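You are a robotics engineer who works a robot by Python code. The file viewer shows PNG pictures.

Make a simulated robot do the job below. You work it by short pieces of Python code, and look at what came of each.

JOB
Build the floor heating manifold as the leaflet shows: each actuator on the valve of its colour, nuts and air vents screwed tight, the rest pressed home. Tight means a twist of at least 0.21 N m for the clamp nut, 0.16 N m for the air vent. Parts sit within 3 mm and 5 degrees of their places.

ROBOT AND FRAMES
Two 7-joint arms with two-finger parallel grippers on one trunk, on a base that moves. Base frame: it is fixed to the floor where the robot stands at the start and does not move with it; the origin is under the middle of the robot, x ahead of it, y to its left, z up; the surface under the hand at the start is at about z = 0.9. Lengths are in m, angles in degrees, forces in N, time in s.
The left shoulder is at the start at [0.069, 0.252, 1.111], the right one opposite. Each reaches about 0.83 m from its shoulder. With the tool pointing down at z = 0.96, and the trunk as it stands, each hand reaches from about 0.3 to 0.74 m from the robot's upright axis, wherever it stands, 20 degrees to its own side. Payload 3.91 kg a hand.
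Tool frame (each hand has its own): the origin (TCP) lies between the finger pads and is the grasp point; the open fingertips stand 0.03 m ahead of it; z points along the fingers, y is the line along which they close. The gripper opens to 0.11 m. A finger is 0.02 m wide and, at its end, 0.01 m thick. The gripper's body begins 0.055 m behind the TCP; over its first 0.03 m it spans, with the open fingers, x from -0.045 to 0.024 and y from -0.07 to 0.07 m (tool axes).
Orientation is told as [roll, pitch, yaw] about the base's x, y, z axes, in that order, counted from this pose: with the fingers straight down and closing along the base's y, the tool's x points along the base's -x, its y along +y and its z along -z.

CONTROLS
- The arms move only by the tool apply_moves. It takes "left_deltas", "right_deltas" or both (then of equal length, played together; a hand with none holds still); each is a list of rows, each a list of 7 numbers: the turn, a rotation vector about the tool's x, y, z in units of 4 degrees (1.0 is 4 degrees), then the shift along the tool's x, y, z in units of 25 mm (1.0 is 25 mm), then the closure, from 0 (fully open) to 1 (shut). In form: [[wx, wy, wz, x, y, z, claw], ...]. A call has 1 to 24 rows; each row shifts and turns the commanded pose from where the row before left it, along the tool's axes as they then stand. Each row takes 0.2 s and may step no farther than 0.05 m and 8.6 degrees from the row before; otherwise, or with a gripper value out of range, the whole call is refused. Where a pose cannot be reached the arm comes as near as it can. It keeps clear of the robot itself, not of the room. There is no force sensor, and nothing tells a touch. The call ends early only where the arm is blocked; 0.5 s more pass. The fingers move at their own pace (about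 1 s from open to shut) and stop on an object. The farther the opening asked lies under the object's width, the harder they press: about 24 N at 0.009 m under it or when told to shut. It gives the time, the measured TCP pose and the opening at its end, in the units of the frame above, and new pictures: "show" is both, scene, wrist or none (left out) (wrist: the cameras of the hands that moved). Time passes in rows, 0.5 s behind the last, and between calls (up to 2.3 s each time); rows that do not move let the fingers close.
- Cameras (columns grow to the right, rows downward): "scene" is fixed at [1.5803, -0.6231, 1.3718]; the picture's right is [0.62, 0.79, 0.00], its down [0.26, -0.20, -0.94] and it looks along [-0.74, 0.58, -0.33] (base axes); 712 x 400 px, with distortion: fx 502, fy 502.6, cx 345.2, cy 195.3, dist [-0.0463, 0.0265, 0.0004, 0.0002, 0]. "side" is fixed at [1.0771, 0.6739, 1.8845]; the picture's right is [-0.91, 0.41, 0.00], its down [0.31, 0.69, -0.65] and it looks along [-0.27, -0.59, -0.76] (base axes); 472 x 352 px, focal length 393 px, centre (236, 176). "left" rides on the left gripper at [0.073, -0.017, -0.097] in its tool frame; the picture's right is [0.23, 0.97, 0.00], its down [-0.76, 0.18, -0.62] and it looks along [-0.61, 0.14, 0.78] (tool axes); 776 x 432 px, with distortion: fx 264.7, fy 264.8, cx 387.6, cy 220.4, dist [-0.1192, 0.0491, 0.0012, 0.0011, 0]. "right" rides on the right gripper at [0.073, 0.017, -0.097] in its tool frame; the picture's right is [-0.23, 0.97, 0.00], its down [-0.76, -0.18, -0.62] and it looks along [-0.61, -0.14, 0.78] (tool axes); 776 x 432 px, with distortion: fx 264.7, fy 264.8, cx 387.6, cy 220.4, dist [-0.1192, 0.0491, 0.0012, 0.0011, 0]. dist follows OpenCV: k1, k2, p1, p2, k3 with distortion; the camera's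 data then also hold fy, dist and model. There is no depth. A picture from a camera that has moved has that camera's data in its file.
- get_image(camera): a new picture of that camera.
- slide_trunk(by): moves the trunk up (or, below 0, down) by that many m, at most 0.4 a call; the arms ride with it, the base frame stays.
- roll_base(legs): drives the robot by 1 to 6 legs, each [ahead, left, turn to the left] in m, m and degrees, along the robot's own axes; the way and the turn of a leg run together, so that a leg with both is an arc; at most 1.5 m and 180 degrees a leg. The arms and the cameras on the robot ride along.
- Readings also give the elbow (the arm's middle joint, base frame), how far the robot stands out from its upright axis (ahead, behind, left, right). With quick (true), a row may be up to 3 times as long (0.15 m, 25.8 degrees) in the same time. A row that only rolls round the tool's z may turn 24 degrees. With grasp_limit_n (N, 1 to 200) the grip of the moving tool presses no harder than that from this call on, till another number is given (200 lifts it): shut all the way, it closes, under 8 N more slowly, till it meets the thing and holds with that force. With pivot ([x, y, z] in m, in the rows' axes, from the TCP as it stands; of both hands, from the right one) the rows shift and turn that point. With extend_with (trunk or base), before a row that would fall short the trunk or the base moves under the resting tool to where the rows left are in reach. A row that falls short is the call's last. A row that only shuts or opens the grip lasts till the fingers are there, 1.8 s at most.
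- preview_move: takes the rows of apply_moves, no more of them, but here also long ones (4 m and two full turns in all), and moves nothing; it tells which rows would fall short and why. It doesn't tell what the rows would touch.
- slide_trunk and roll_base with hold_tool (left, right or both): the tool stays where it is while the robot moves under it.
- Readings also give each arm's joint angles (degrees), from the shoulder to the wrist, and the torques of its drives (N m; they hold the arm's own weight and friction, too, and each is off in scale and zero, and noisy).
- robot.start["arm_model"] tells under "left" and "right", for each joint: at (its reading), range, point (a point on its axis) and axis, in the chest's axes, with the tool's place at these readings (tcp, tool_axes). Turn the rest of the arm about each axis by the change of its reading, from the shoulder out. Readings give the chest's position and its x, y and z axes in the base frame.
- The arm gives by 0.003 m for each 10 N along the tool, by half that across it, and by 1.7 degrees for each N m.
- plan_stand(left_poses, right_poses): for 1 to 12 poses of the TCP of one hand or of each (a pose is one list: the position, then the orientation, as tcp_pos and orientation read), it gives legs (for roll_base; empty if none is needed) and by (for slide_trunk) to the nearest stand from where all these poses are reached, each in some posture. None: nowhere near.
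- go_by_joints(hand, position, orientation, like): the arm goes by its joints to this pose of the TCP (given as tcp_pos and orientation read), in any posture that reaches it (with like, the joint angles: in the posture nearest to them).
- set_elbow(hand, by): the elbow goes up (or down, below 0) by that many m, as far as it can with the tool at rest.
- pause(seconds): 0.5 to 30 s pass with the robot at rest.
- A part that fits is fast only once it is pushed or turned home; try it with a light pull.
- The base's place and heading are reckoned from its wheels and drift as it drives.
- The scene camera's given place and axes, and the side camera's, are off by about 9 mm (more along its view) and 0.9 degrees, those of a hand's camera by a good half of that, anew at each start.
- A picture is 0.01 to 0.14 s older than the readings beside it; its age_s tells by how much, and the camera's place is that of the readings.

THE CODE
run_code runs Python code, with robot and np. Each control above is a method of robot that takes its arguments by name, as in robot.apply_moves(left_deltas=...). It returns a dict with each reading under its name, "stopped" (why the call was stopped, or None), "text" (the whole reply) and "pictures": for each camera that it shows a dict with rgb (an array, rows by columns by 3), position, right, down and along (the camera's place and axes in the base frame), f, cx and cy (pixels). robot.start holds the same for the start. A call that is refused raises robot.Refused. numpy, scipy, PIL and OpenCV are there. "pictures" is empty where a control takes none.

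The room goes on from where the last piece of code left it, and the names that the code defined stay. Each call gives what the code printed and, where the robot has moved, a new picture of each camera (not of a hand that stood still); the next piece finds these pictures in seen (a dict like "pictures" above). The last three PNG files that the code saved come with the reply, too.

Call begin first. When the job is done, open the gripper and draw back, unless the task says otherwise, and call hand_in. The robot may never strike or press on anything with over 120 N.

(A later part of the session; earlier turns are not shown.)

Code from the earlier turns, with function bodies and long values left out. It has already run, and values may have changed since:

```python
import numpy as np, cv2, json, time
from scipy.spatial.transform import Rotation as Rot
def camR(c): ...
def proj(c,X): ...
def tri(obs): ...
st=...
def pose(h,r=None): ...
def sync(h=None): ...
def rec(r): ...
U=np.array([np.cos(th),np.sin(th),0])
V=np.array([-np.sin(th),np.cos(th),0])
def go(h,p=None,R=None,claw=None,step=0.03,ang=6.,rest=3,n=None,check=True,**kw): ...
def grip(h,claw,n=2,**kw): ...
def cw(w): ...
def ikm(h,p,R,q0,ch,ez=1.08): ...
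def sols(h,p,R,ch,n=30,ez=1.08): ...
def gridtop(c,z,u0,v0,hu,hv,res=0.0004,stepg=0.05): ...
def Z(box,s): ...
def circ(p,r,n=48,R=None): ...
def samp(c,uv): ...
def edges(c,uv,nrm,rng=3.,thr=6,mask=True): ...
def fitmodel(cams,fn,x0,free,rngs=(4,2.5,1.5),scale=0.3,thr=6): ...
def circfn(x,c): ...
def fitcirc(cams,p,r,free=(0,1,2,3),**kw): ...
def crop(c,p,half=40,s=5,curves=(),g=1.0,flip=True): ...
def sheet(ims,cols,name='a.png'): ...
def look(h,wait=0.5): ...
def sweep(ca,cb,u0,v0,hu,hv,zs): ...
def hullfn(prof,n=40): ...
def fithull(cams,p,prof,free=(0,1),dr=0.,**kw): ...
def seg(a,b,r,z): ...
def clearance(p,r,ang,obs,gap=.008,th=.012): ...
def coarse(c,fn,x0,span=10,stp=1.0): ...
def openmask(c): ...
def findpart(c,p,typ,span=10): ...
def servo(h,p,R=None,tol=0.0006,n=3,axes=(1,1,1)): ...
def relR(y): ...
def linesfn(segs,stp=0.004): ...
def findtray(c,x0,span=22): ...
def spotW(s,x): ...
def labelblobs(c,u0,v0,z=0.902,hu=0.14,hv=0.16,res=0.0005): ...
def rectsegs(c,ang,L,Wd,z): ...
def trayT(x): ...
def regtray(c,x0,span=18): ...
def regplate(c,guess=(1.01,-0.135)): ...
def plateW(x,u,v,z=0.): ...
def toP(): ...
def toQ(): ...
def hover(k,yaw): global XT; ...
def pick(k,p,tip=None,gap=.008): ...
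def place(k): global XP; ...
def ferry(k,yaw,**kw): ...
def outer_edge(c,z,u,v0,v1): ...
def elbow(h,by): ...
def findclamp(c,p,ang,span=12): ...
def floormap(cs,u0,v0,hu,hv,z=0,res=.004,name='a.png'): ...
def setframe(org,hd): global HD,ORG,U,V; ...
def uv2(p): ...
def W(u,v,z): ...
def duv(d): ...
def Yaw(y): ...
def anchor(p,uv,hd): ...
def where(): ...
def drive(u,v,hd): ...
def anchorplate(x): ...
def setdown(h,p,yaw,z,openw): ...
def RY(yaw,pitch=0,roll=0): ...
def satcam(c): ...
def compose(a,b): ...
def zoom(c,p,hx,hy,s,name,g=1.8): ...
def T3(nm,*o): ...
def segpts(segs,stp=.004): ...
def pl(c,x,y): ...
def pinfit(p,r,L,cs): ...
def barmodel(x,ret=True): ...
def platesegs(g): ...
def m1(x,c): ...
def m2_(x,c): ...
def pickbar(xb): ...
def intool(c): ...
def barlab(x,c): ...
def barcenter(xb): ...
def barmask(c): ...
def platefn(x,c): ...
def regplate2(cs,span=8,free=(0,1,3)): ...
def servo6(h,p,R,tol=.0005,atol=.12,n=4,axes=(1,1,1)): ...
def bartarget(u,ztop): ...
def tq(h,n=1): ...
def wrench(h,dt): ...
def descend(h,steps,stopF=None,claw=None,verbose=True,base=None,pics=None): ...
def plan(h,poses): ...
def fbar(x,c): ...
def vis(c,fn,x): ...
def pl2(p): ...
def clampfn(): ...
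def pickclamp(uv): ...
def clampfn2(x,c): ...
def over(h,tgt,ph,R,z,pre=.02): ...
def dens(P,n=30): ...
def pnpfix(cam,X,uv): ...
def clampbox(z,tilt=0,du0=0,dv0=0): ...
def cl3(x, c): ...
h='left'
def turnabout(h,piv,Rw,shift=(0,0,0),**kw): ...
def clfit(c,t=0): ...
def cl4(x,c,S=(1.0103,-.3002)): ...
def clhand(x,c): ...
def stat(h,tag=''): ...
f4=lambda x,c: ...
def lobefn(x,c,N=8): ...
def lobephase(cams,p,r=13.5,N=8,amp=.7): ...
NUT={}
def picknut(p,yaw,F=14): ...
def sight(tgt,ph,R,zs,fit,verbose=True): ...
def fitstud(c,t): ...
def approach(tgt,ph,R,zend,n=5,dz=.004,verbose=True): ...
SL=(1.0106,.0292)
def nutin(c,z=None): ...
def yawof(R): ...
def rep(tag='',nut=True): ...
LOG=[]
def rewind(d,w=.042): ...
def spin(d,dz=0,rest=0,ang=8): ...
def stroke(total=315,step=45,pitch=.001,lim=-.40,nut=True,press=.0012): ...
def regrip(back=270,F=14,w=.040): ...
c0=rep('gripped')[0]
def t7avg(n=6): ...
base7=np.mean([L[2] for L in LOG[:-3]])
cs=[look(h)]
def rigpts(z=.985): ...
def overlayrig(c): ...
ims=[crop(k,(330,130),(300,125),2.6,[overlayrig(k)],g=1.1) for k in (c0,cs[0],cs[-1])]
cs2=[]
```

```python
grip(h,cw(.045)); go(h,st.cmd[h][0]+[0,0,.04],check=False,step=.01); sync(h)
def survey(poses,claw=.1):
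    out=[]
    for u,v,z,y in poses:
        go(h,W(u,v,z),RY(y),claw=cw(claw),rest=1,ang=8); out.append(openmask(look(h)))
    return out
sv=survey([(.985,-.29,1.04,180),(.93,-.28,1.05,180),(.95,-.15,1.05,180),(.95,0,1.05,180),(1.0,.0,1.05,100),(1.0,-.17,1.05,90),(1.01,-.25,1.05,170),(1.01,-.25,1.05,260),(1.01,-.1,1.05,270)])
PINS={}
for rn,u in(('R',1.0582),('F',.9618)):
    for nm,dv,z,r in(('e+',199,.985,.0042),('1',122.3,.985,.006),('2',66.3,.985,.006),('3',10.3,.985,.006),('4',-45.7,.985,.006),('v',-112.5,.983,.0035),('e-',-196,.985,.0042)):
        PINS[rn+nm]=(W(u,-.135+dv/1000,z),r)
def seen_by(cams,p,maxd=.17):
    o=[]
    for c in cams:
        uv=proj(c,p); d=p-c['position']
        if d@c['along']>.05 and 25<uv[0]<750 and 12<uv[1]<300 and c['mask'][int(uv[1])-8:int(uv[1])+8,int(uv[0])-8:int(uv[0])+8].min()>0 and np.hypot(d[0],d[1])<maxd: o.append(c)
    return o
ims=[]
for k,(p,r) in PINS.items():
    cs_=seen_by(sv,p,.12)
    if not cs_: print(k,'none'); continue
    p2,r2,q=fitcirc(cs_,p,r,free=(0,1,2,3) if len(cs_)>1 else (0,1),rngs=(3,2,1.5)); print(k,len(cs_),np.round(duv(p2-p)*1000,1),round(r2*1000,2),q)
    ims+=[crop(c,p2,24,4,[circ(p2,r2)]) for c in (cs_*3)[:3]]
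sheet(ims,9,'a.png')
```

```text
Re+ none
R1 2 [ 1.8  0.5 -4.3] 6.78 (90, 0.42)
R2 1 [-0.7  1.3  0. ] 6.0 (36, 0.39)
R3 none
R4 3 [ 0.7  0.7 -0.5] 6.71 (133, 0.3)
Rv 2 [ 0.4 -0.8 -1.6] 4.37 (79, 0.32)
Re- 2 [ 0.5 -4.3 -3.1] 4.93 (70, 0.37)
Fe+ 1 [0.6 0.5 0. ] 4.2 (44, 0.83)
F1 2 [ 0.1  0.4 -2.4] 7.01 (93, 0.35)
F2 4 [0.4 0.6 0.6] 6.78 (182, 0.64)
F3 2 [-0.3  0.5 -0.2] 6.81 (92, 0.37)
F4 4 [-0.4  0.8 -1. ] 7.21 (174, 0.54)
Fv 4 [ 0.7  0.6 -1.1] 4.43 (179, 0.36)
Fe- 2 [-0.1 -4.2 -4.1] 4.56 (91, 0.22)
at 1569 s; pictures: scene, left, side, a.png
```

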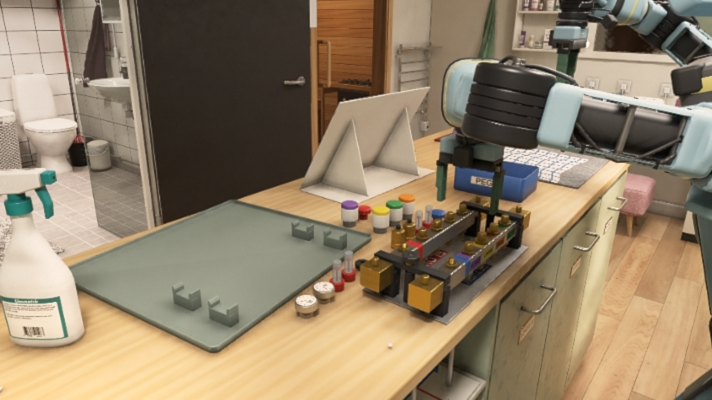

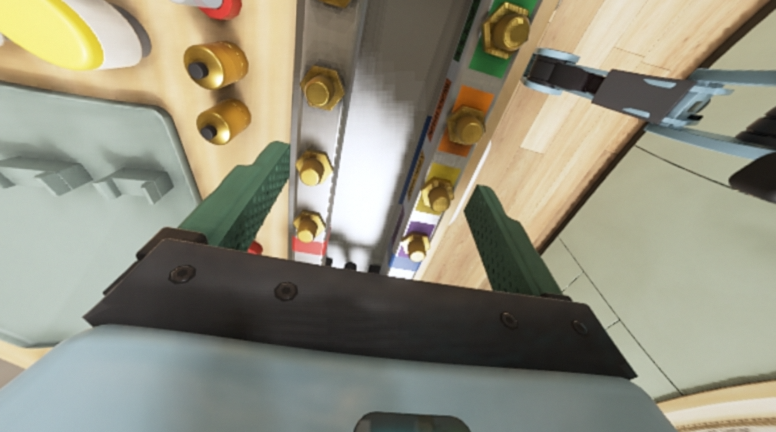

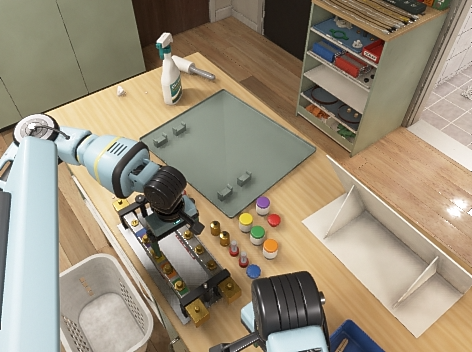

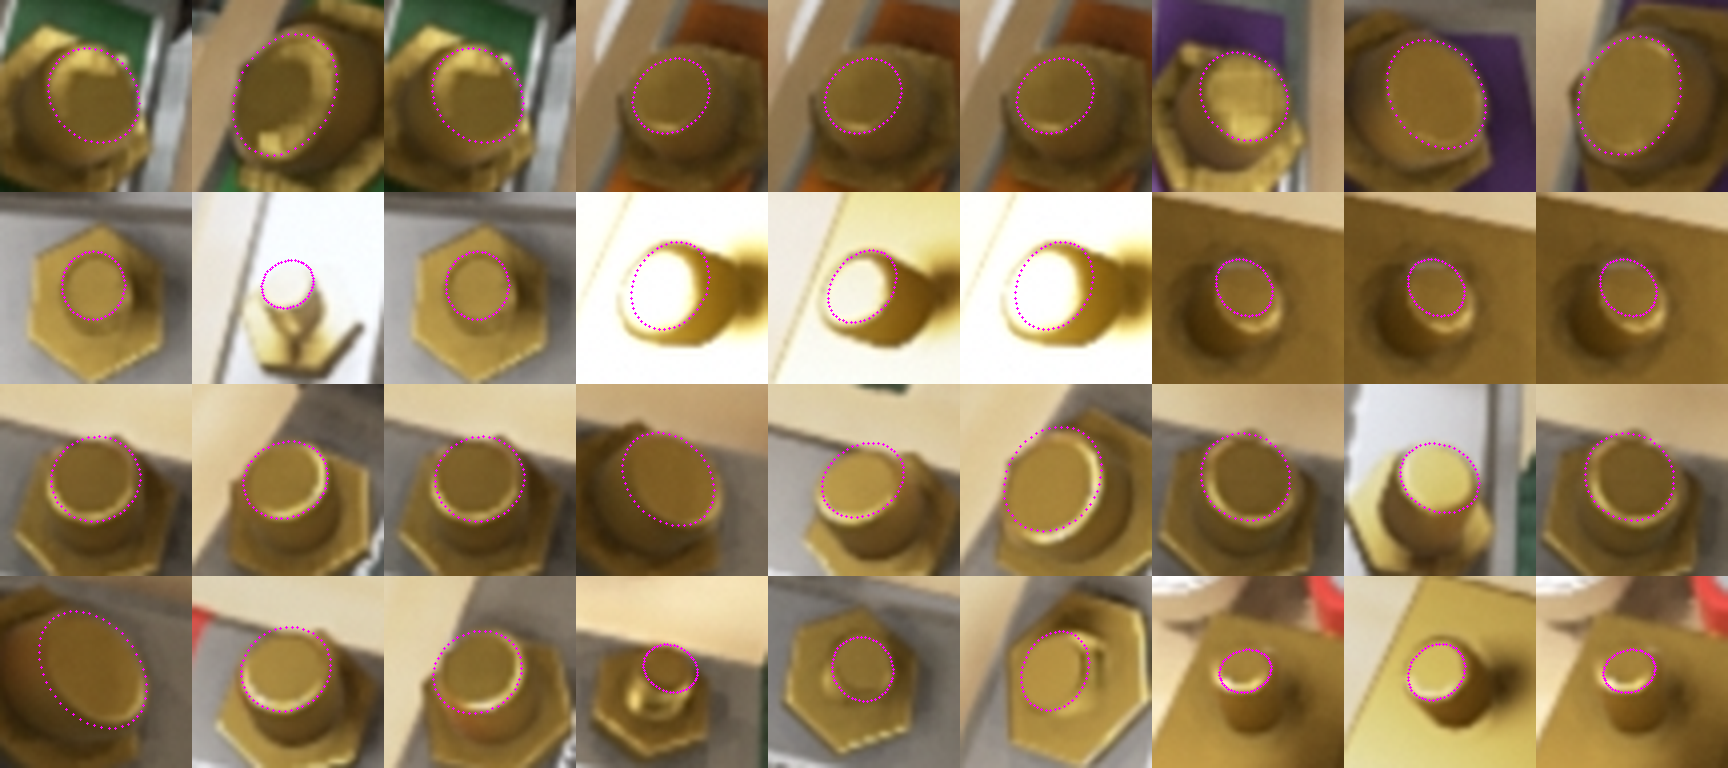

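```python
go(h,W(.9,-.22,1.07),RY(270),claw=cw(.045),rest=0)
c2,t,pc=picknut(NUT['nut2'][0],269.5); st.pc=pc
go(h,W(*SL,1.07),RY(262),rest=0)
c=approach(W(*SL,.99),(pc[0],0,.036),RY(262),1.029); print(c['q'])
o=descend(h,[.0015]*6+[.001]*8,stopF=4,base=st.t0); c=o[-1][0]
sheet([crop(t,(385,185),(50,45),6,[circ(pc,.004)],g=1.4),crop(c,(385,185),(50,45),6,[],g=1.4)],2,'a.png')
```

```text
recheck [-0.8797  0.0536  0.    ] (48, 0.11)
at [ 0.2687 -0.1808 16.3502] [107.9, 39.3, -105.5, 65.8, 96.4, -75.8, 114.6]
0.0271 0.0271 0.9332679151929792
in hand [ 0.5099 -0.4127 16.3072] (48, 0.26)
z 1046.7 err [0.21 1.59] off [ 0.21  1.59 -2.29] rot [ 0.12 -0.27  0.11]
z 1042.8 err [0.28 0.83] off [ 0.28  0.83 -2.24] rot [ 0.15 -0.31  0.12]
z 1037.8 err [ 0.   -0.61] off [ 0.25  0.6  -3.19] rot [-0.21  0.12  0.05]
z 1034.2 err [-0.39  0.17] off [-0.14  1.18 -2.8 ] rot [-0.2   0.15  0.05]
z 1031.3 err [0.19 0.27] off [ 0.34  1.32 -1.66] rot [-0.21  0.13  0.11]
z 1026.9 err [0.55 0.8 ] off [ 0.74  1.9  -2.15] rot [-0.19  0.16  0.12]
[119.2, 21.0, -101.5, 99.2, 98.6, -81.1, 157.8]
cmd 1027.5 z 1024.7 uv [ -0.  164.1] defl [-0.8 -0.1 -0.6] F [ 0.2 -0.1  0.6] t7 -0.19 w 0.0271
cmd 1026.0 z 1024.5 uv [  1.  163.7] defl [ 0.2 -0.5  0.7] F [-0.3  1.8  3. ] t7 -0.20 w 0.0271
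cmd 1024.5 z 1022.0 uv [  1.5 163.8] defl [ 0.6 -0.3 -0.3] F [ 0.3  1.4 -0. ] t7 -0.13 w 0.0271
cmd 1023.0 z 1021.4 uv [  1.  163.7] defl [ 0.2 -0.4  0.6] F [0.3 3.4 1.6] t7 -0.19 w 0.0271
cmd 1021.5 z 1019.7 uv [  0.9 163.6] defl [ 0.  -0.6  0.4] F [0.4 3.6 1.5] t7 -0.19 w 0.0271
cmd 1020.0 z 1018.5 uv [  1.3 163.8] defl [ 0.4 -0.4  0.7] F [0.5 3.7 0.9] t7 -0.18 w 0.0271
cmd 1019.0 z 1018.1 uv [  1.3 164.1] defl [ 0.5 -0.   1.3] F [0.4 3.3 1.4] t7 -0.17 w 0.0271
cmd 1018.0 z 1016.2 uv [  0.7 164.4] defl [-0.1  0.3  0.4] F [1.3 3.2 1.4] t7 -0.12 w 0.0271
cmd 1017.0 z 1015.8 uv [  0.9 164.7] defl [0.  0.5 1. ] F [3.5 3.3 1.4] t7 -0.16 w 0.0272
cmd 1016.0 z 1014.4 uv [  1.4 164.9] defl [0.5 0.7 0.6] F [3.6 2.4 0.1] t7 -0.16 w 0.0272
cmd 1015.0 z 1014.4 uv [  1.3 164.8] defl [0.5 0.7 1.6] F [2.5 1.3 2.5] t7 -0.15 w 0.0272
cmd 1014.0 z 1014.4 uv [  1.1 164.8] defl [0.2 0.7 2.6] F [4.2 2.2 4.7] t7 -0.27 w 0.0272
at 1604 s; pictures: scene, left, side, a.png
```

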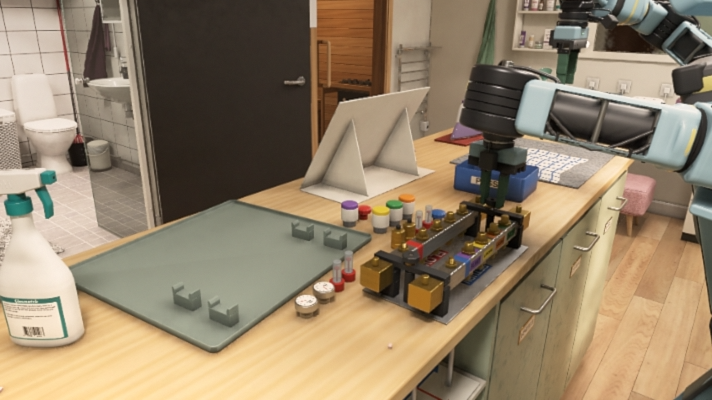

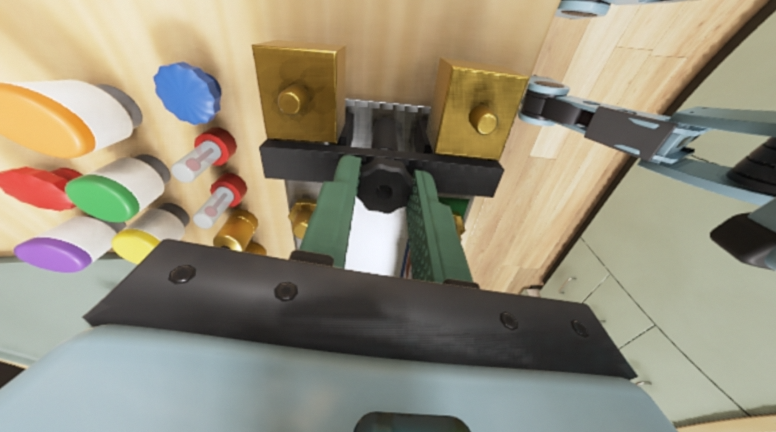

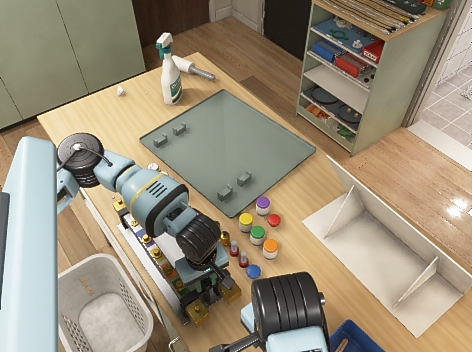

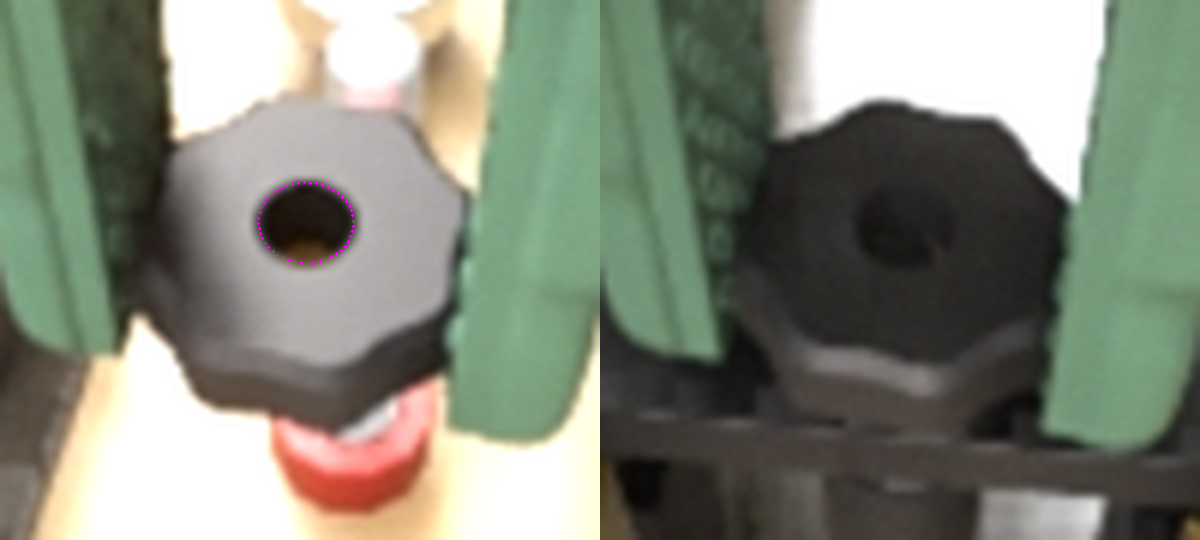

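```python
go(h,st.cmd[h][0]+.0005*U+.0003*V,check=False,rest=0)
LOG2=[]; LOG=LOG2
tight=stroke(315,63,pitch=.00125,press=0,lim=-.36,nut=False)
go(h,st.cmd[h][0]+[0,0,.004],check=False,rest=0); rep('pull',nut=False); go(h,st.cmd[h][0]-[0,0,.002],check=False,rest=0); rep('back',nut=False)
tot=315
for k in range(2):
    if tight: break
    regrip(315); rep('gripped',nut=False); tight=stroke(315,63,pitch=.00125,press=.0005,lim=-.36,nut=False); tot+=315
sel=[L[0] for L in LOG if abs(yawof(L[0]['cmd'][1])-10)<1]
sheet([crop(c,(385,188),(36,36),5.5,[],g=1.5) for c in sel],4,'a.png')
```

```text
yaw 199.0 q7 95.4 cmd 1013.8 z 1014.2 defl [-0.4  2.2  0.4] rot [ 0.08 -0.17  0.49] F [0.9 0.5 4.4] t7 -0.24 -0.20 w 0.0272 
 yaw 136.0 q7 32.2 cmd 1013.6 z 1013.8 defl [-0.1  1.5  0.3] rot [ 0.22 -0.25  0.18] F [0.1 4.3 5.3] t7 -0.23 -0.20 w 0.0272 
 yaw 73.0 q7 -30.6 cmd 1013.3 z 1013.1 defl [ 0.2  2.2 -0.2] rot [ 0.2  -0.19  0.26] F [2.6 1.5 5.6] t7 -0.22 -0.13 w 0.0272 
 yaw 10.0 q7 -94.0 cmd 1013.1 z 1013.0 defl [ 0.1  2.1 -0.1] rot [ 0.19 -0.43 -0.03] F [0.4 4.1 1.7] t7 -0.21 -0.20 w 0.0272 
 yaw 307.0 q7 -157.1 cmd 1012.9 z 1013.5 defl [-0.6  1.6  0.6] rot [ 0.12 -0.29 -0.27] F [0.2 3.9 2.4] t7 -0.22 -0.21 w 0.0271 
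pull yaw 307.0 q7 -157.1 cmd 1016.9 z 1013.5 defl [-0.7  1.4 -3.4] rot [ 0.04 -0.35 -0.27] F [ 1.   3.6 -4.8] t7 -0.17 -0.21 w 0.0271 
back yaw 307.0 q7 -157.0 cmd 1014.9 z 1013.3 defl [-0.7  1.5 -1.6] rot [ 0.03 -0.36 -0.2 ] F [ 0.1  1.1 -2.8] t7 -0.12 -0.12 w 0.0271 
gripped yaw 262.0 q7 157.7 cmd 1014.9 z 1014.5 defl [-1.2  0.9 -0.4] rot [ 0.08 -0.05 -0.  ] F [-0.2  0.2  0.7] t7 -0.17 -0.17 w 0.0274 
 yaw 199.0 q7 94.9 cmd 1014.2 z 1013.9 defl [-1.4  0.9 -0.3] rot [ 0.03 -0.04 -0.05] F [-0.4  0.   0.8] t7 -0.14 -0.16 w 0.0274 
 yaw 136.0 q7 31.9 cmd 1014.0 z 1013.4 defl [-1.2  2.4 -0.5] rot [ 0.29 -0.13 -0.16] F [-4.5  4.8  0.4] t7 -0.20 -0.23 w 0.0274 
 yaw 73.0 q7 -31.0 cmd 1013.8 z 1012.4 defl [-0.1  2.7 -1.3] rot [ 0.14 -0.31 -0.24] F [0.9 4.7 0.5] t7 -0.23 -0.16 w 0.0274 
 yaw 10.0 q7 -94.1 cmd 1013.5 z 1012.9 defl [-0.   2.  -0.6] rot [ 0.33 -0.43 -0.3 ] F [2.8 2.9 2.9] t7 -0.18 -0.19 w 0.0274 
 yaw 307.0 q7 -156.7 cmd 1013.3 z 1012.2 defl [ 0.2  0.7 -1.1] rot [ 0.15 -0.35  0.01] F [-0.5 -0.4  0.1] t7 -0.20 -0.16 w 0.0274 
gripped yaw 262.0 q7 157.7 cmd 1013.8 z 1014.4 defl [-0.5  0.3  0.6] rot [-0.15 -0.15 -0.11] F [-0.4 -0.2  1. ] t7 -0.19 -0.21 w 0.0269 
 yaw 199.0 q7 94.7 cmd 1013.1 z 1013.8 defl [-1.2  1.   0.7] rot [-0.05 -0.08 -0.33] F [-3.6  0.2  1.6] t7 -0.24 -0.18 w 0.0269 
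 yaw 136.0 q7 31.7 cmd 1012.9 z 1014.1 defl [-1.3  1.9  1.2] rot [ 0.19 -0.19 -0.52] F [-2.7  2.6  0.8] t7 -0.16 -0.20 w 0.0269 
 yaw 73.0 q7 -31.4 cmd 1012.7 z 1013.9 defl [-0.6  3.1  1.2] rot [ 0.26 -0.41 -0.48] F [1.5 4.5 0.1] t7 -0.24 -0.20 w 0.0269 
 yaw 10.0 q7 -94.4 cmd 1012.4 z 1013.3 defl [-0.2  1.9  0.9] rot [ 0.18 -0.41 -0.59] F [2.2 3.2 1.2] t7 -0.23 -0.22 w 0.0269 
 yaw 307.0 q7 -157.5 cmd 1012.2 z 1013.6 defl [-0.   2.3  1.4] rot [ 0.08 -0.45 -0.55] F [ 4.6  2.1 -0.3] t7 -0.25 -0.18 w 0.0269
at 1658 s; pictures: scene, left, side, a.png
```

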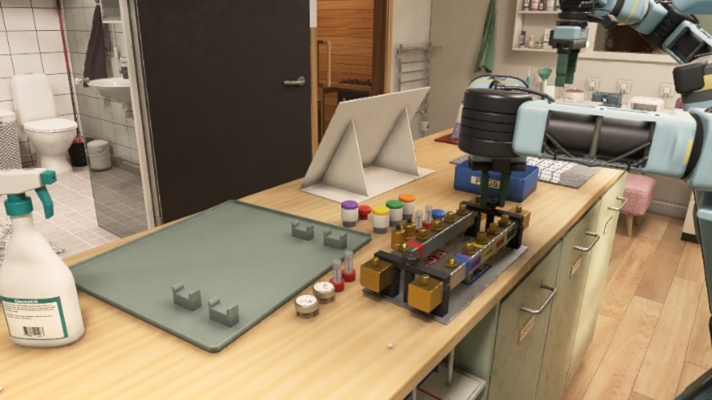

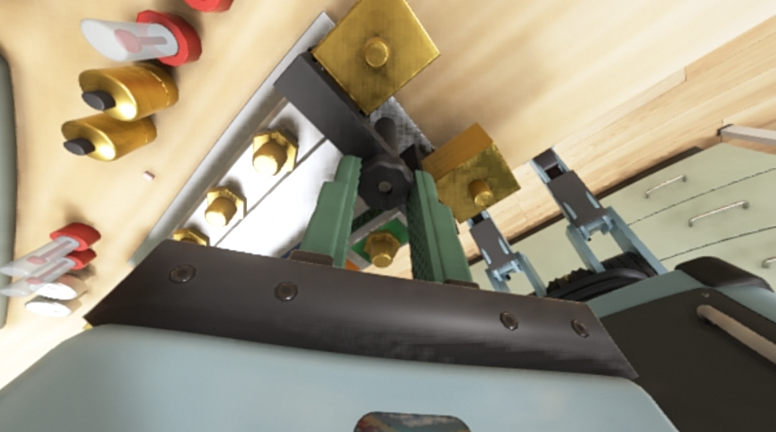

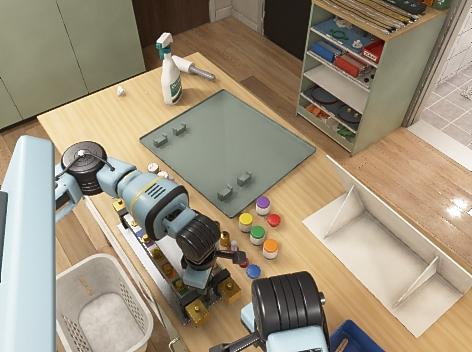

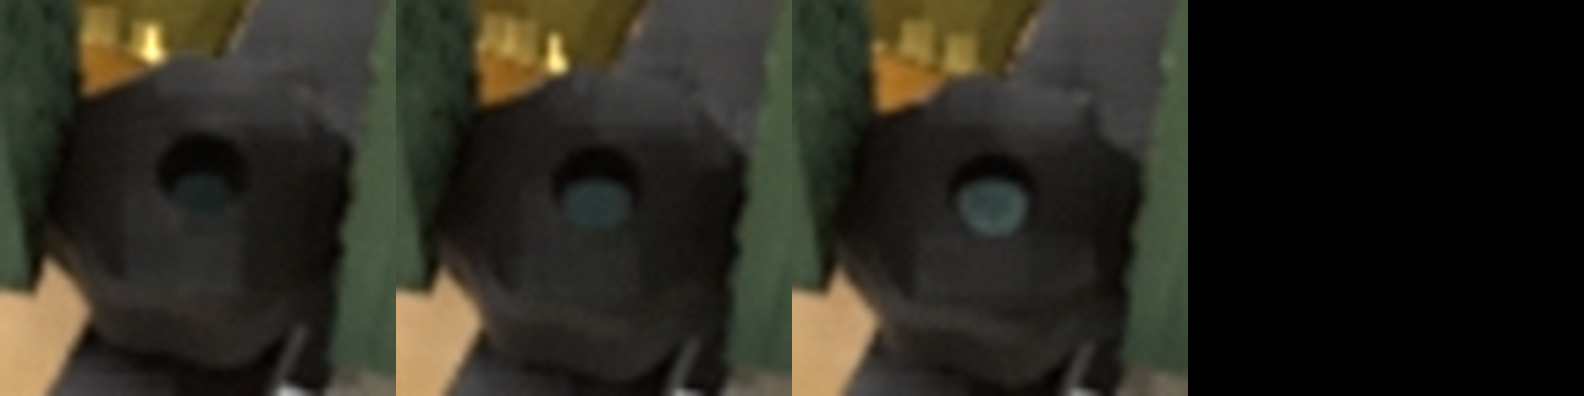

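```python
grip(h,cw(.04)); spin(-315,ang=22.5,rest=1); go(h,st.cmd[h][0]-[0,0,.004]+V*.0004,check=False); grip(h,1.0,grasp_limit_n=14); rep('gripped',nut=False)
tight=stroke(315,45,pitch=.00125,press=.0005,lim=-.33,nut=False)
if not tight:
    grip(h,cw(.04)); spin(-315,ang=22.5,rest=1); go(h,st.cmd[h][0]-[0,0,.001],check=False); grip(h,1.0,grasp_limit_n=15); rep('gripped',nut=False)
    tight=stroke(315,22.5,pitch=.00125,press=.0005,lim=-.33,nut=False)
sheet([crop(L[0],(385,188),(36,36),5.5,[],g=1.8) for L in LOG[-4:]],4,'a.png')
```

```text
gripped yaw 262.0 q7 157.0 cmd 1008.7 z 1010.4 defl [-0.1  0.8  1.7] rot [-0.24 -0.37 -0.56] F [ 2.  -2.   1.5] t7 -0.12 -0.12 w 0.0274 
 yaw 217.0 q7 112.7 cmd 1008.1 z 1010.0 defl [-0.7  1.3  2. ] rot [-0.08 -0.11 -0.26] F [-1.9 -2.   2.3] t7 -0.22 -0.19 w 0.0274 
 yaw 172.0 q7 67.8 cmd 1007.9 z 1009.8 defl [-1.4  1.2  1.9] rot [-0.04 -0.11 -0.4 ] F [-0.3 -0.1  0.6] t7 -0.27 -0.10 w 0.0274 
 yaw 127.0 q7 22.6 cmd 1007.8 z 1009.7 defl [-1.3  2.   1.9] rot [ 0.09 -0.17 -0.53] F [ 0.7  3.8 -0.1] t7 -0.22 -0.18 w 0.0274 
 yaw 82.0 q7 -22.2 cmd 1007.6 z 1009.2 defl [-1.1  1.8  1.6] rot [ 0.15 -0.39 -0.53] F [ 1.9  1.9 -2. ] t7 -0.22 -0.28 w 0.0274 
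 yaw 37.0 q7 -67.4 cmd 1007.4 z 1008.6 defl [-0.4  1.3  1.2] rot [ 0.11 -0.41 -0.64] F [ 0.8  3.9 -1.9] t7 -0.20 -0.23 w 0.0274 
 yaw 352.0 q7 -112.5 cmd 1007.3 z 1009.2 defl [0.3 1.  1.9] rot [-0.04 -0.5  -0.7 ] F [2.3 1.4 0.3] t7 -0.19 -0.25 w 0.0274 
 yaw 307.0 q7 -157.4 cmd 1007.1 z 1008.7 defl [-0.5  0.9  1.6] rot [-0.2  -0.26 -0.63] F [ 3.8 -0.5  0.4] t7 -0.21 -0.22 w 0.0274 
gripped yaw 262.0 q7 157.1 cmd 1006.6 z 1008.2 defl [-0.9  1.2  1.6] rot [-0.05 -0.39 -0.64] F [-0.3 -0.1  0.6] t7 -0.20 -0.18 w 0.0274 
 yaw 239.5 q7 134.8 cmd 1006.0 z 1008.0 defl [-0.6  0.8  1.9] rot [-0.05 -0.29 -0.56] F [-2.5  2.2 -1.1] t7 -0.20 -0.19 w 0.0274 
 yaw 217.0 q7 112.5 cmd 1006.0 z 1008.2 defl [-1.   1.2  2.2] rot [-0.06 -0.25 -0.5 ] F [-2.1  1.4  1.7] t7 -0.24 -0.22 w 0.0274 
 yaw 194.5 q7 90.2 cmd 1005.9 z 1008.2 defl [-1.1  0.9  2.3] rot [ 0.01 -0.15 -0.23] F [-2.5 -1.3  0.6] t7 -0.20 -0.24 w 0.0274 
 yaw 172.0 q7 67.4 cmd 1005.8 z 1008.0 defl [-1.5  1.7  2.2] rot [ 0.2  -0.05 -0.65] F [-3.4  0.3  1.2] t7 -0.25 -0.23 w 0.0274 
 yaw 149.5 q7 45.2 cmd 1005.7 z 1007.8 defl [-1.1  1.5  2.1] rot [ 0.26 -0.24 -0.37] F [-0.6  0.4  1. ] t7 -0.21 -0.14 w 0.0274 
 yaw 127.0 q7 22.5 cmd 1005.7 z 1007.9 defl [-1.6  1.5  2.2] rot [ 0.13 -0.27 -0.48] F [-2.1  2.7  1.2] t7 -0.27 -0.22 w 0.0274 
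 yaw 104.5 q7 0.1 cmd 1005.6 z 1007.5 defl [-1.3  1.4  1.9] rot [ 0.13 -0.39 -0.43] F [1.3 2.  0.3] t7 -0.34 -0.20 w 0.0274 
 yaw 82.0 q7 -22.1 cmd 1005.5 z 1007.9 defl [-0.7  2.1  2.4] rot [ 0.15 -0.42 -0.23] F [ 1.3  1.9 -0.3] t7 -0.34 -0.32 w 0.0274 
 yaw 59.5 q7 -44.9 cmd 1005.4 z 1008.4 defl [-0.5  1.5  3. ] rot [ 0.04 -0.44 -0.45] F [ 1.6  1.7 -3.4] t7 -0.44 -0.29 w 0.0271 
resistance
at 1701 s; pictures: scene, left, side, a.png
```

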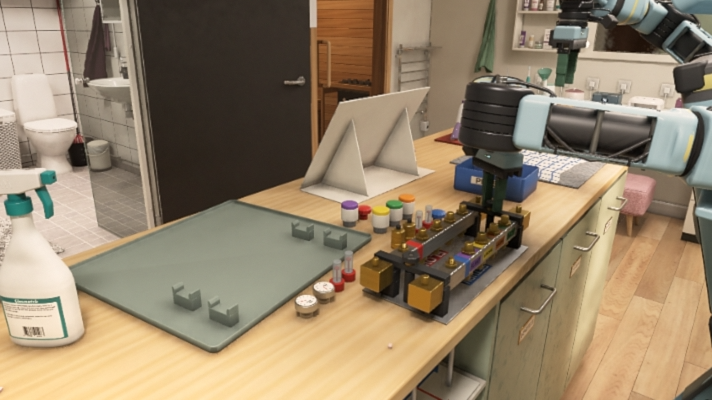

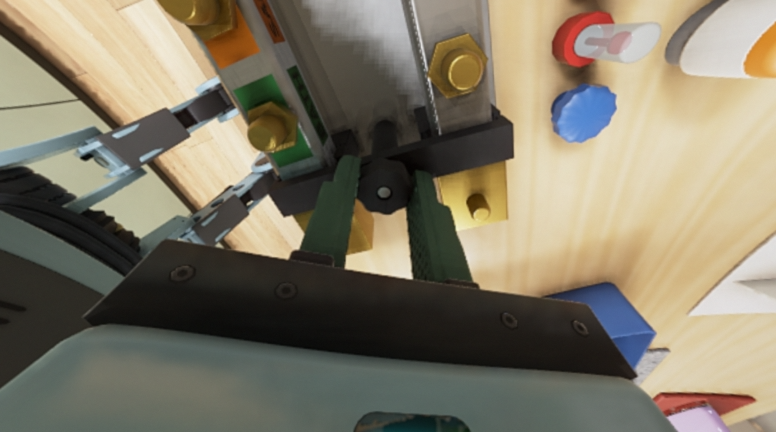

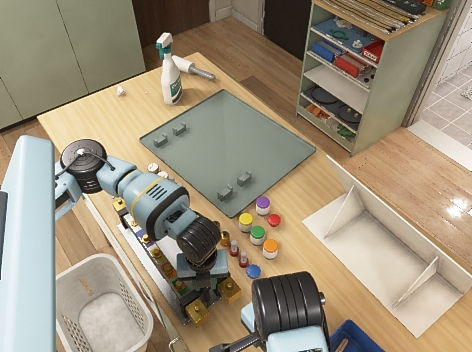

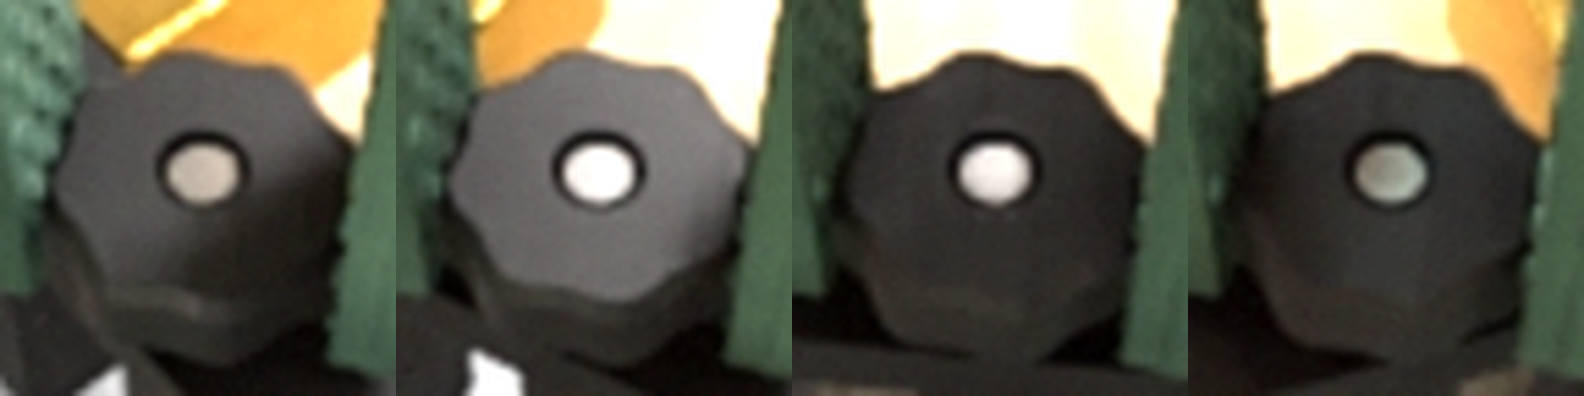

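```python
def finish(goal,n=9,step=8,base=-.21,wslip=.0006):
    cs=[]; w0=st.r[h+'_gripper_width']; hit=0
    for i in range(n):
        spin(step,rest=0); t1=st.r[h+'_joint torques'][6]; c=look(h); cs.append(c); print(round(yawof(c['tcp'][1]),1),c['q'][6],'twist %.2f then %.2f'%(base-t1,base-tq(h)[6]),c['w'])
        hit+=(base-t1>goal)
        if hit>=2 or c['w']>w0+wslip: break
    return cs
cs2=finish(.33)
sheet([crop(c,(385,188),(36,36),5.5,[],g=2) for c in cs2[-4:]],4,'a.png')
```

```text
51.0 -53.0 twist 0.23 then 0.09 0.0271
43.2 -60.8 twist 0.24 then 0.14 0.0271
35.2 -68.8 twist 0.26 then 0.17 0.0271
27.3 -76.5 twist 0.32 then 0.15 0.0271
19.3 -84.4 twist 0.31 then 0.07 0.0271
11.5 -92.2 twist 0.24 then 0.13 0.0271
3.4 -100.4 twist 0.30 then 0.22 0.0279
at 1709 s; pictures: scene, left, side, a.png
```

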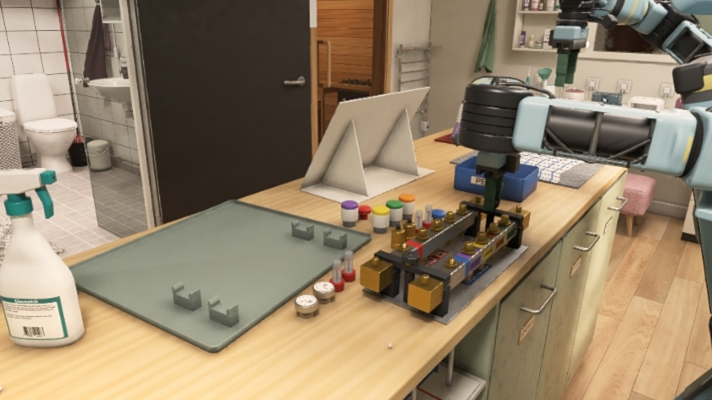

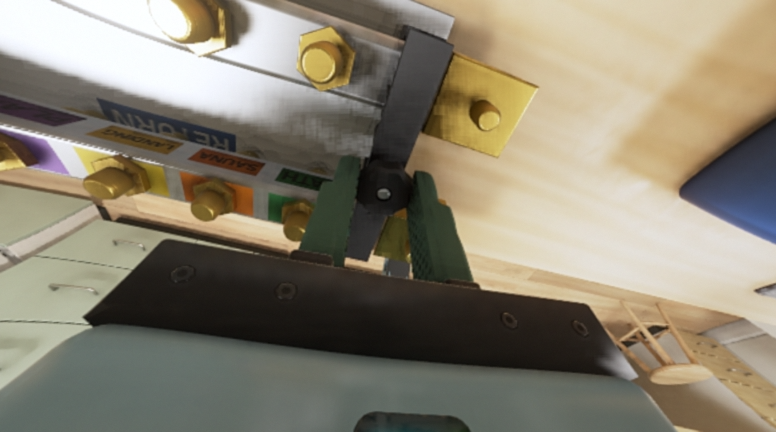

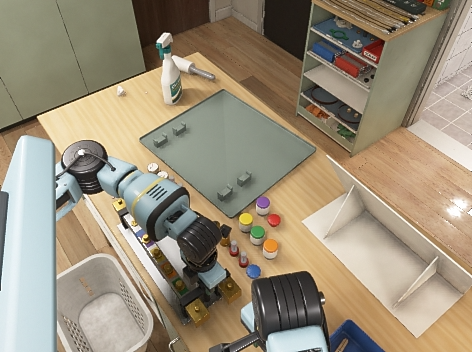

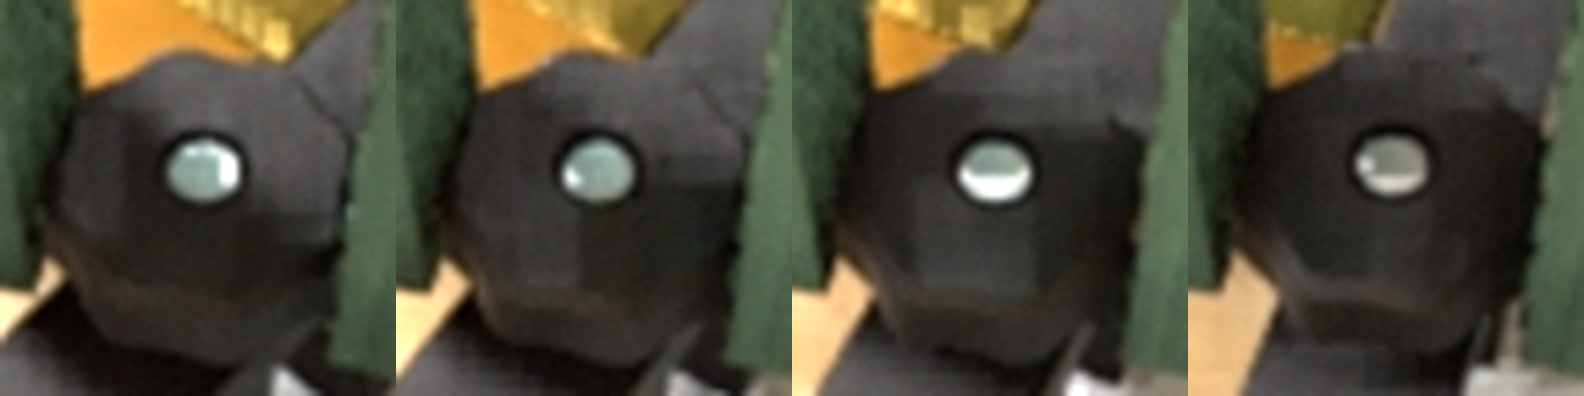

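```python
grip(h,cw(.045)); go(h,st.cmd[h][0]+[0,0,.045],check=False,step=.01); spin(-176,ang=22,rest=2); sync(h); print(yawof(st.cmd[h][1]),st.r['left_joint angles'])
vv=survey([(.86,-.105,1.02,180),(.83,-.105,1.04,180),(.87,-.17,1.03,130),(.872,-.15,1.0,90),(.872,-.14,1.05,180),(.872,-.125,1.02,270)],claw=.08)
sheet([crop(c,W(.872,-.11,.925),(75,60),3.5,[]) for c in vv],3,'a.png')
```

```text
179.28171237462772 [123.8, 20.5, -103.0, 98.4, 103.3, -81.1, 73.5]
at 1729 s; pictures: scene, left, side, a.png
```

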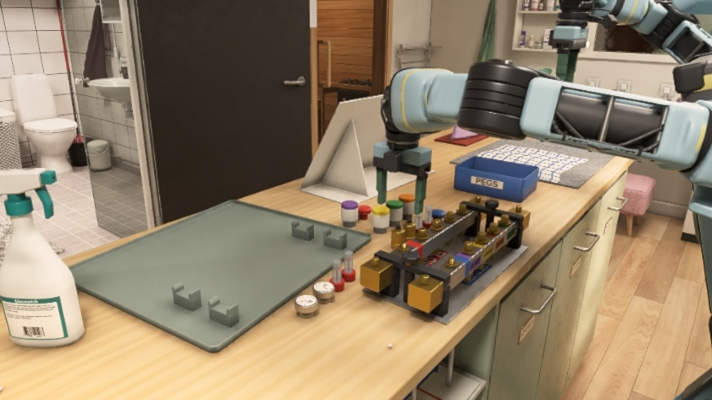

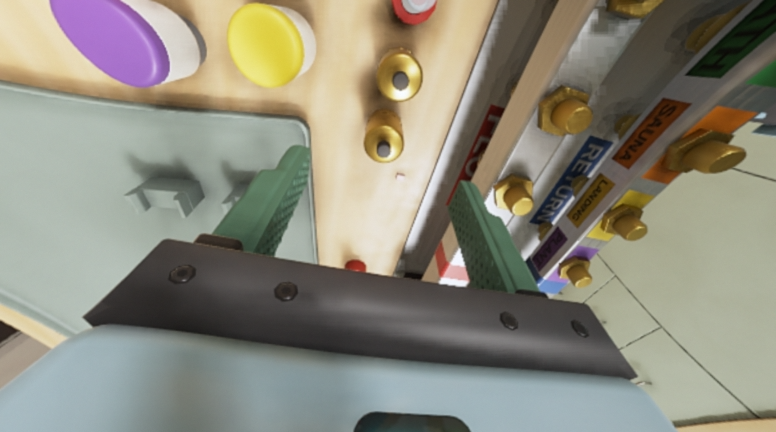

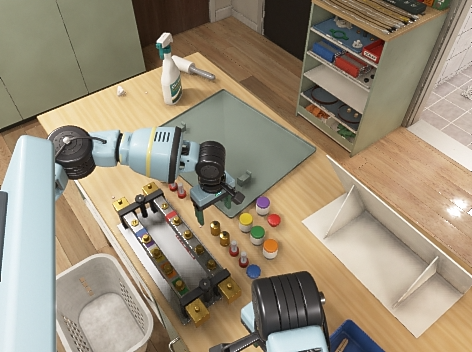

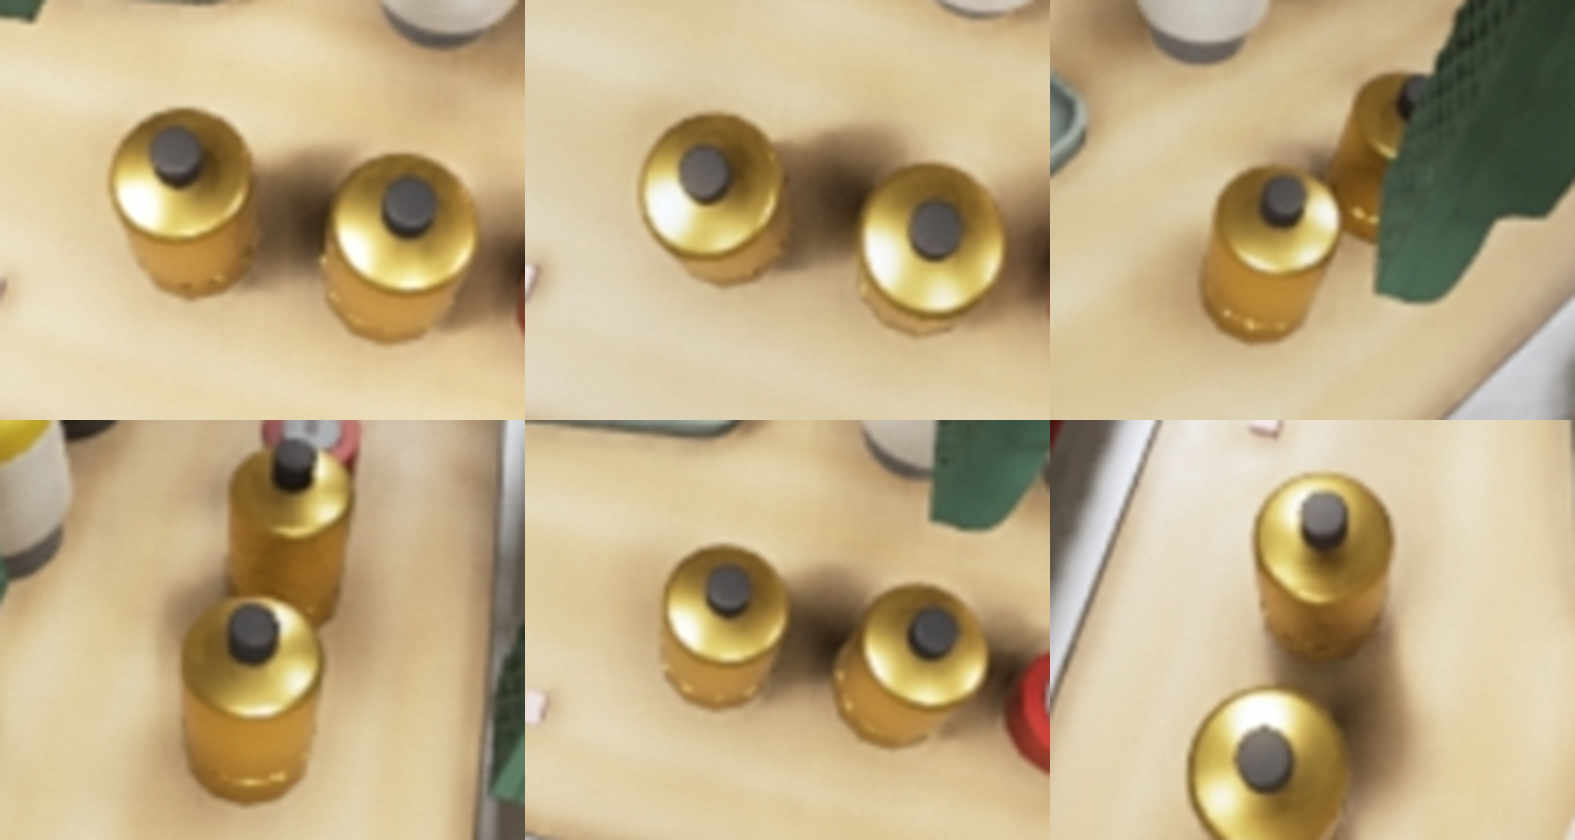

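```python
def croppx(c,p,half,s,x,y):
    u=np.round(proj(c,p)).astype(int); hx,hy=half
    return np.array([u[0]-hx+(2*hx*s-x-.5)/s-.5,u[1]-hy+(2*hy*s-y-.5)/s-.5])
P0=W(.872,-.11,.925)
obs1=[(vv[0],croppx(vv[0],P0,(75,60),3.5,177,152)),(vv[1],croppx(vv[1],P0,(75,60),3.5,704-525,170)),(vv[2],croppx(vv[2],P0,(75,60),3.5,1285-1050,194)),(vv[3],croppx(vv[3],P0,(75,60),3.5,254,623-420)),(vv[5],croppx(vv[5],P0,(75,60),3.5,1324-1050,512-420))]
obs2=[(vv[0],croppx(vv[0],P0,(75,60),3.5,411,201)),(vv[1],croppx(vv[1],P0,(75,60),3.5,937-525,226)),(vv[3],croppx(vv[3],P0,(75,60),3.5,295,452-420)),(vv[5],croppx(vv[5],P0,(75,60),3.5,1265-1050,757-420))]
VENT={};ims=[]
for nm,ob in(('vent1',obs1),('vent2',obs2)):
    X,e=tri(ob); print(nm,duv(X-W(0,0,0)),e)
    cams=[o[0] for o in ob]
    ps,rs,q=fitcirc(cams,X-[0,0,.0115],.014,rngs=(3,2,1.5)); print(' shoulder',duv(ps-W(0,0,0)),rs,q)
    VENT[nm]=(X,ps); ims+=[crop(c,ps,(36,40),5,[circ(X,.0044),circ(ps,rs),circ([X[0],X[1],.9],.0145)]) for c in cams[:4]]
sheet(ims,4,'a.png')
```

```text
vent1 [ 0.8731 -0.1249  0.9488] [array([-0.5,  0.1]), array([0.5, 0. ]), array([0.2, 0.2]), array([ 0.5, -0.1]), array([ 1. , -0.1])]
 shoulder [ 0.8729 -0.1251  0.9387] 0.013538657462850608 (237, 0.41)
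vent2 [ 0.8725 -0.0798  0.9493] [array([-0.9,  0.2]), array([0.3, 0.1]), array([ 0.6, -0.3]), array([1. , 0.5])]
 shoulder [ 0.8719 -0.0798  0.9373] 0.01344172564387022 (187, 0.39)
at 1729 s; pictures: a.png
```

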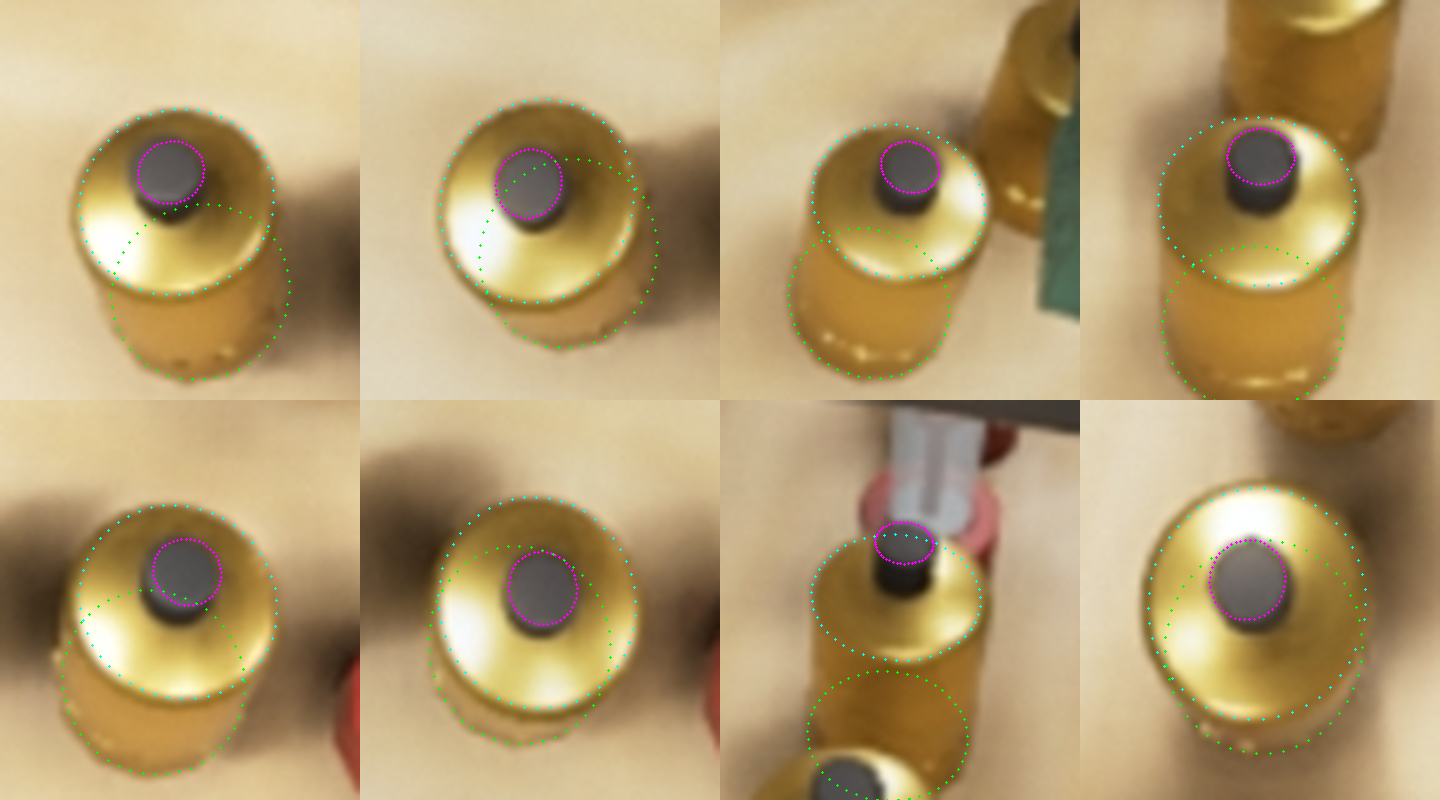

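```python
def settle_to(p,R,n=3,dz=.004):
    """come down to p, averaging the readings to take out the offset in all three axes"""
    p=np.array(p,float); go(h,p+[0,0,n*dz+.004],R,rest=0,step=.015); offs=[]; Rc=R; rots=[]
    for i in range(n+1):
        m=np.mean(offs,0) if offs else 0*p
        go(h,p+[0,0,(n-i)*dz]-m,Rc,check=False,rest=0,step=.008); c=look(h); offs.append(c['tcp'][0]-st.cmd[h][0]); rots.append(Rot.from_matrix(c['tcp'][1]@st.cmd[h][1].T).as_rotvec())
        if i==1: Rc=Rot.from_rotvec(-np.mean(rots,0)).as_matrix()@R
    st.est=st.cmd[h][0]+np.mean(offs[1:],0)
    print('settled: err',np.round(duv(c['tcp'][0]-p)*1000,1),'est',np.round(duv(st.est-p)*1000,1),'rot',np.round(duv(np.degrees(Rot.from_matrix(c['tcp'][1]@R.T).as_rotvec())),2),c['q']); return c
def pickup(p,tipz,yaw,wopen,F,zup=1.07,zhov=1.04):
    R=RY(yaw); go(h,[p[0],p[1],max(zhov,st.cmd[h][0][2])],R,claw=cw(wopen),rest=0,ang=8); go(h,[p[0],p[1],zhov],rest=0)
    c=settle_to([p[0],p[1],tipz+.03],R); 
    w=grip(h,1.0,grasp_limit_n=F); c1=look(h); st.gz=(st.est[2]*2+c1['tcp'][0][2])/3
    go(h,st.cmd[h][0]+[0,0,.015],step=.008,rest=0,check=False); go(h,[st.cmd[h][0][0],st.cmd[h][0][1],zup],step=.02); c2=look(h); print('w',w,c2['w'],'gz',st.gz)
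    t=intool(c2); t['mask'][:]=255; return c,c1,c2,t
pv=W(.8730,-.1250,0)
ca,c1,c2,t=pickup(pv,.913,270,.044,20)
def ventin(t):
    p1,r,q=fitcirc([t],[0,-.0004,st.gz-.949],.0044,free=(0,1),rngs=(3,2,1.5)); p2,r,q2=fitcirc([t],[0,-.0004,st.gz-.9383],.0135,free=(0,1),rngs=(3,2,1.5))
    print('cap',p1*1000,q,'shoulder',p2*1000,q2); return p1,p2
p1,p2=ventin(t)
sheet([crop(k,(385,205),(55,65),6,[circ(p1,.0044),circ(p2,.0135),circ([p2[0],p2[1],st.gz-.9],.0147)],g=1.1) for k in (intool(c1),t)],2,'a.png')
```

```text
settled: err [ 0.8 -0.8 -0.1] est [ 0.5 -0.3  0.1] rot [-0.08 -0.14 -0.06] [111.1, 26.1, -111.1, 67.8, 100.5, -73.1, 128.7]
w 0.028 0.028 gz 0.9430318378944332
cap [-0.5952  0.3666 -5.9682] (46, 0.38) shoulder [-0.2095 -0.5757  4.7318] (45, 0.52)
at 1742 s; pictures: scene, left, side, a.png
```

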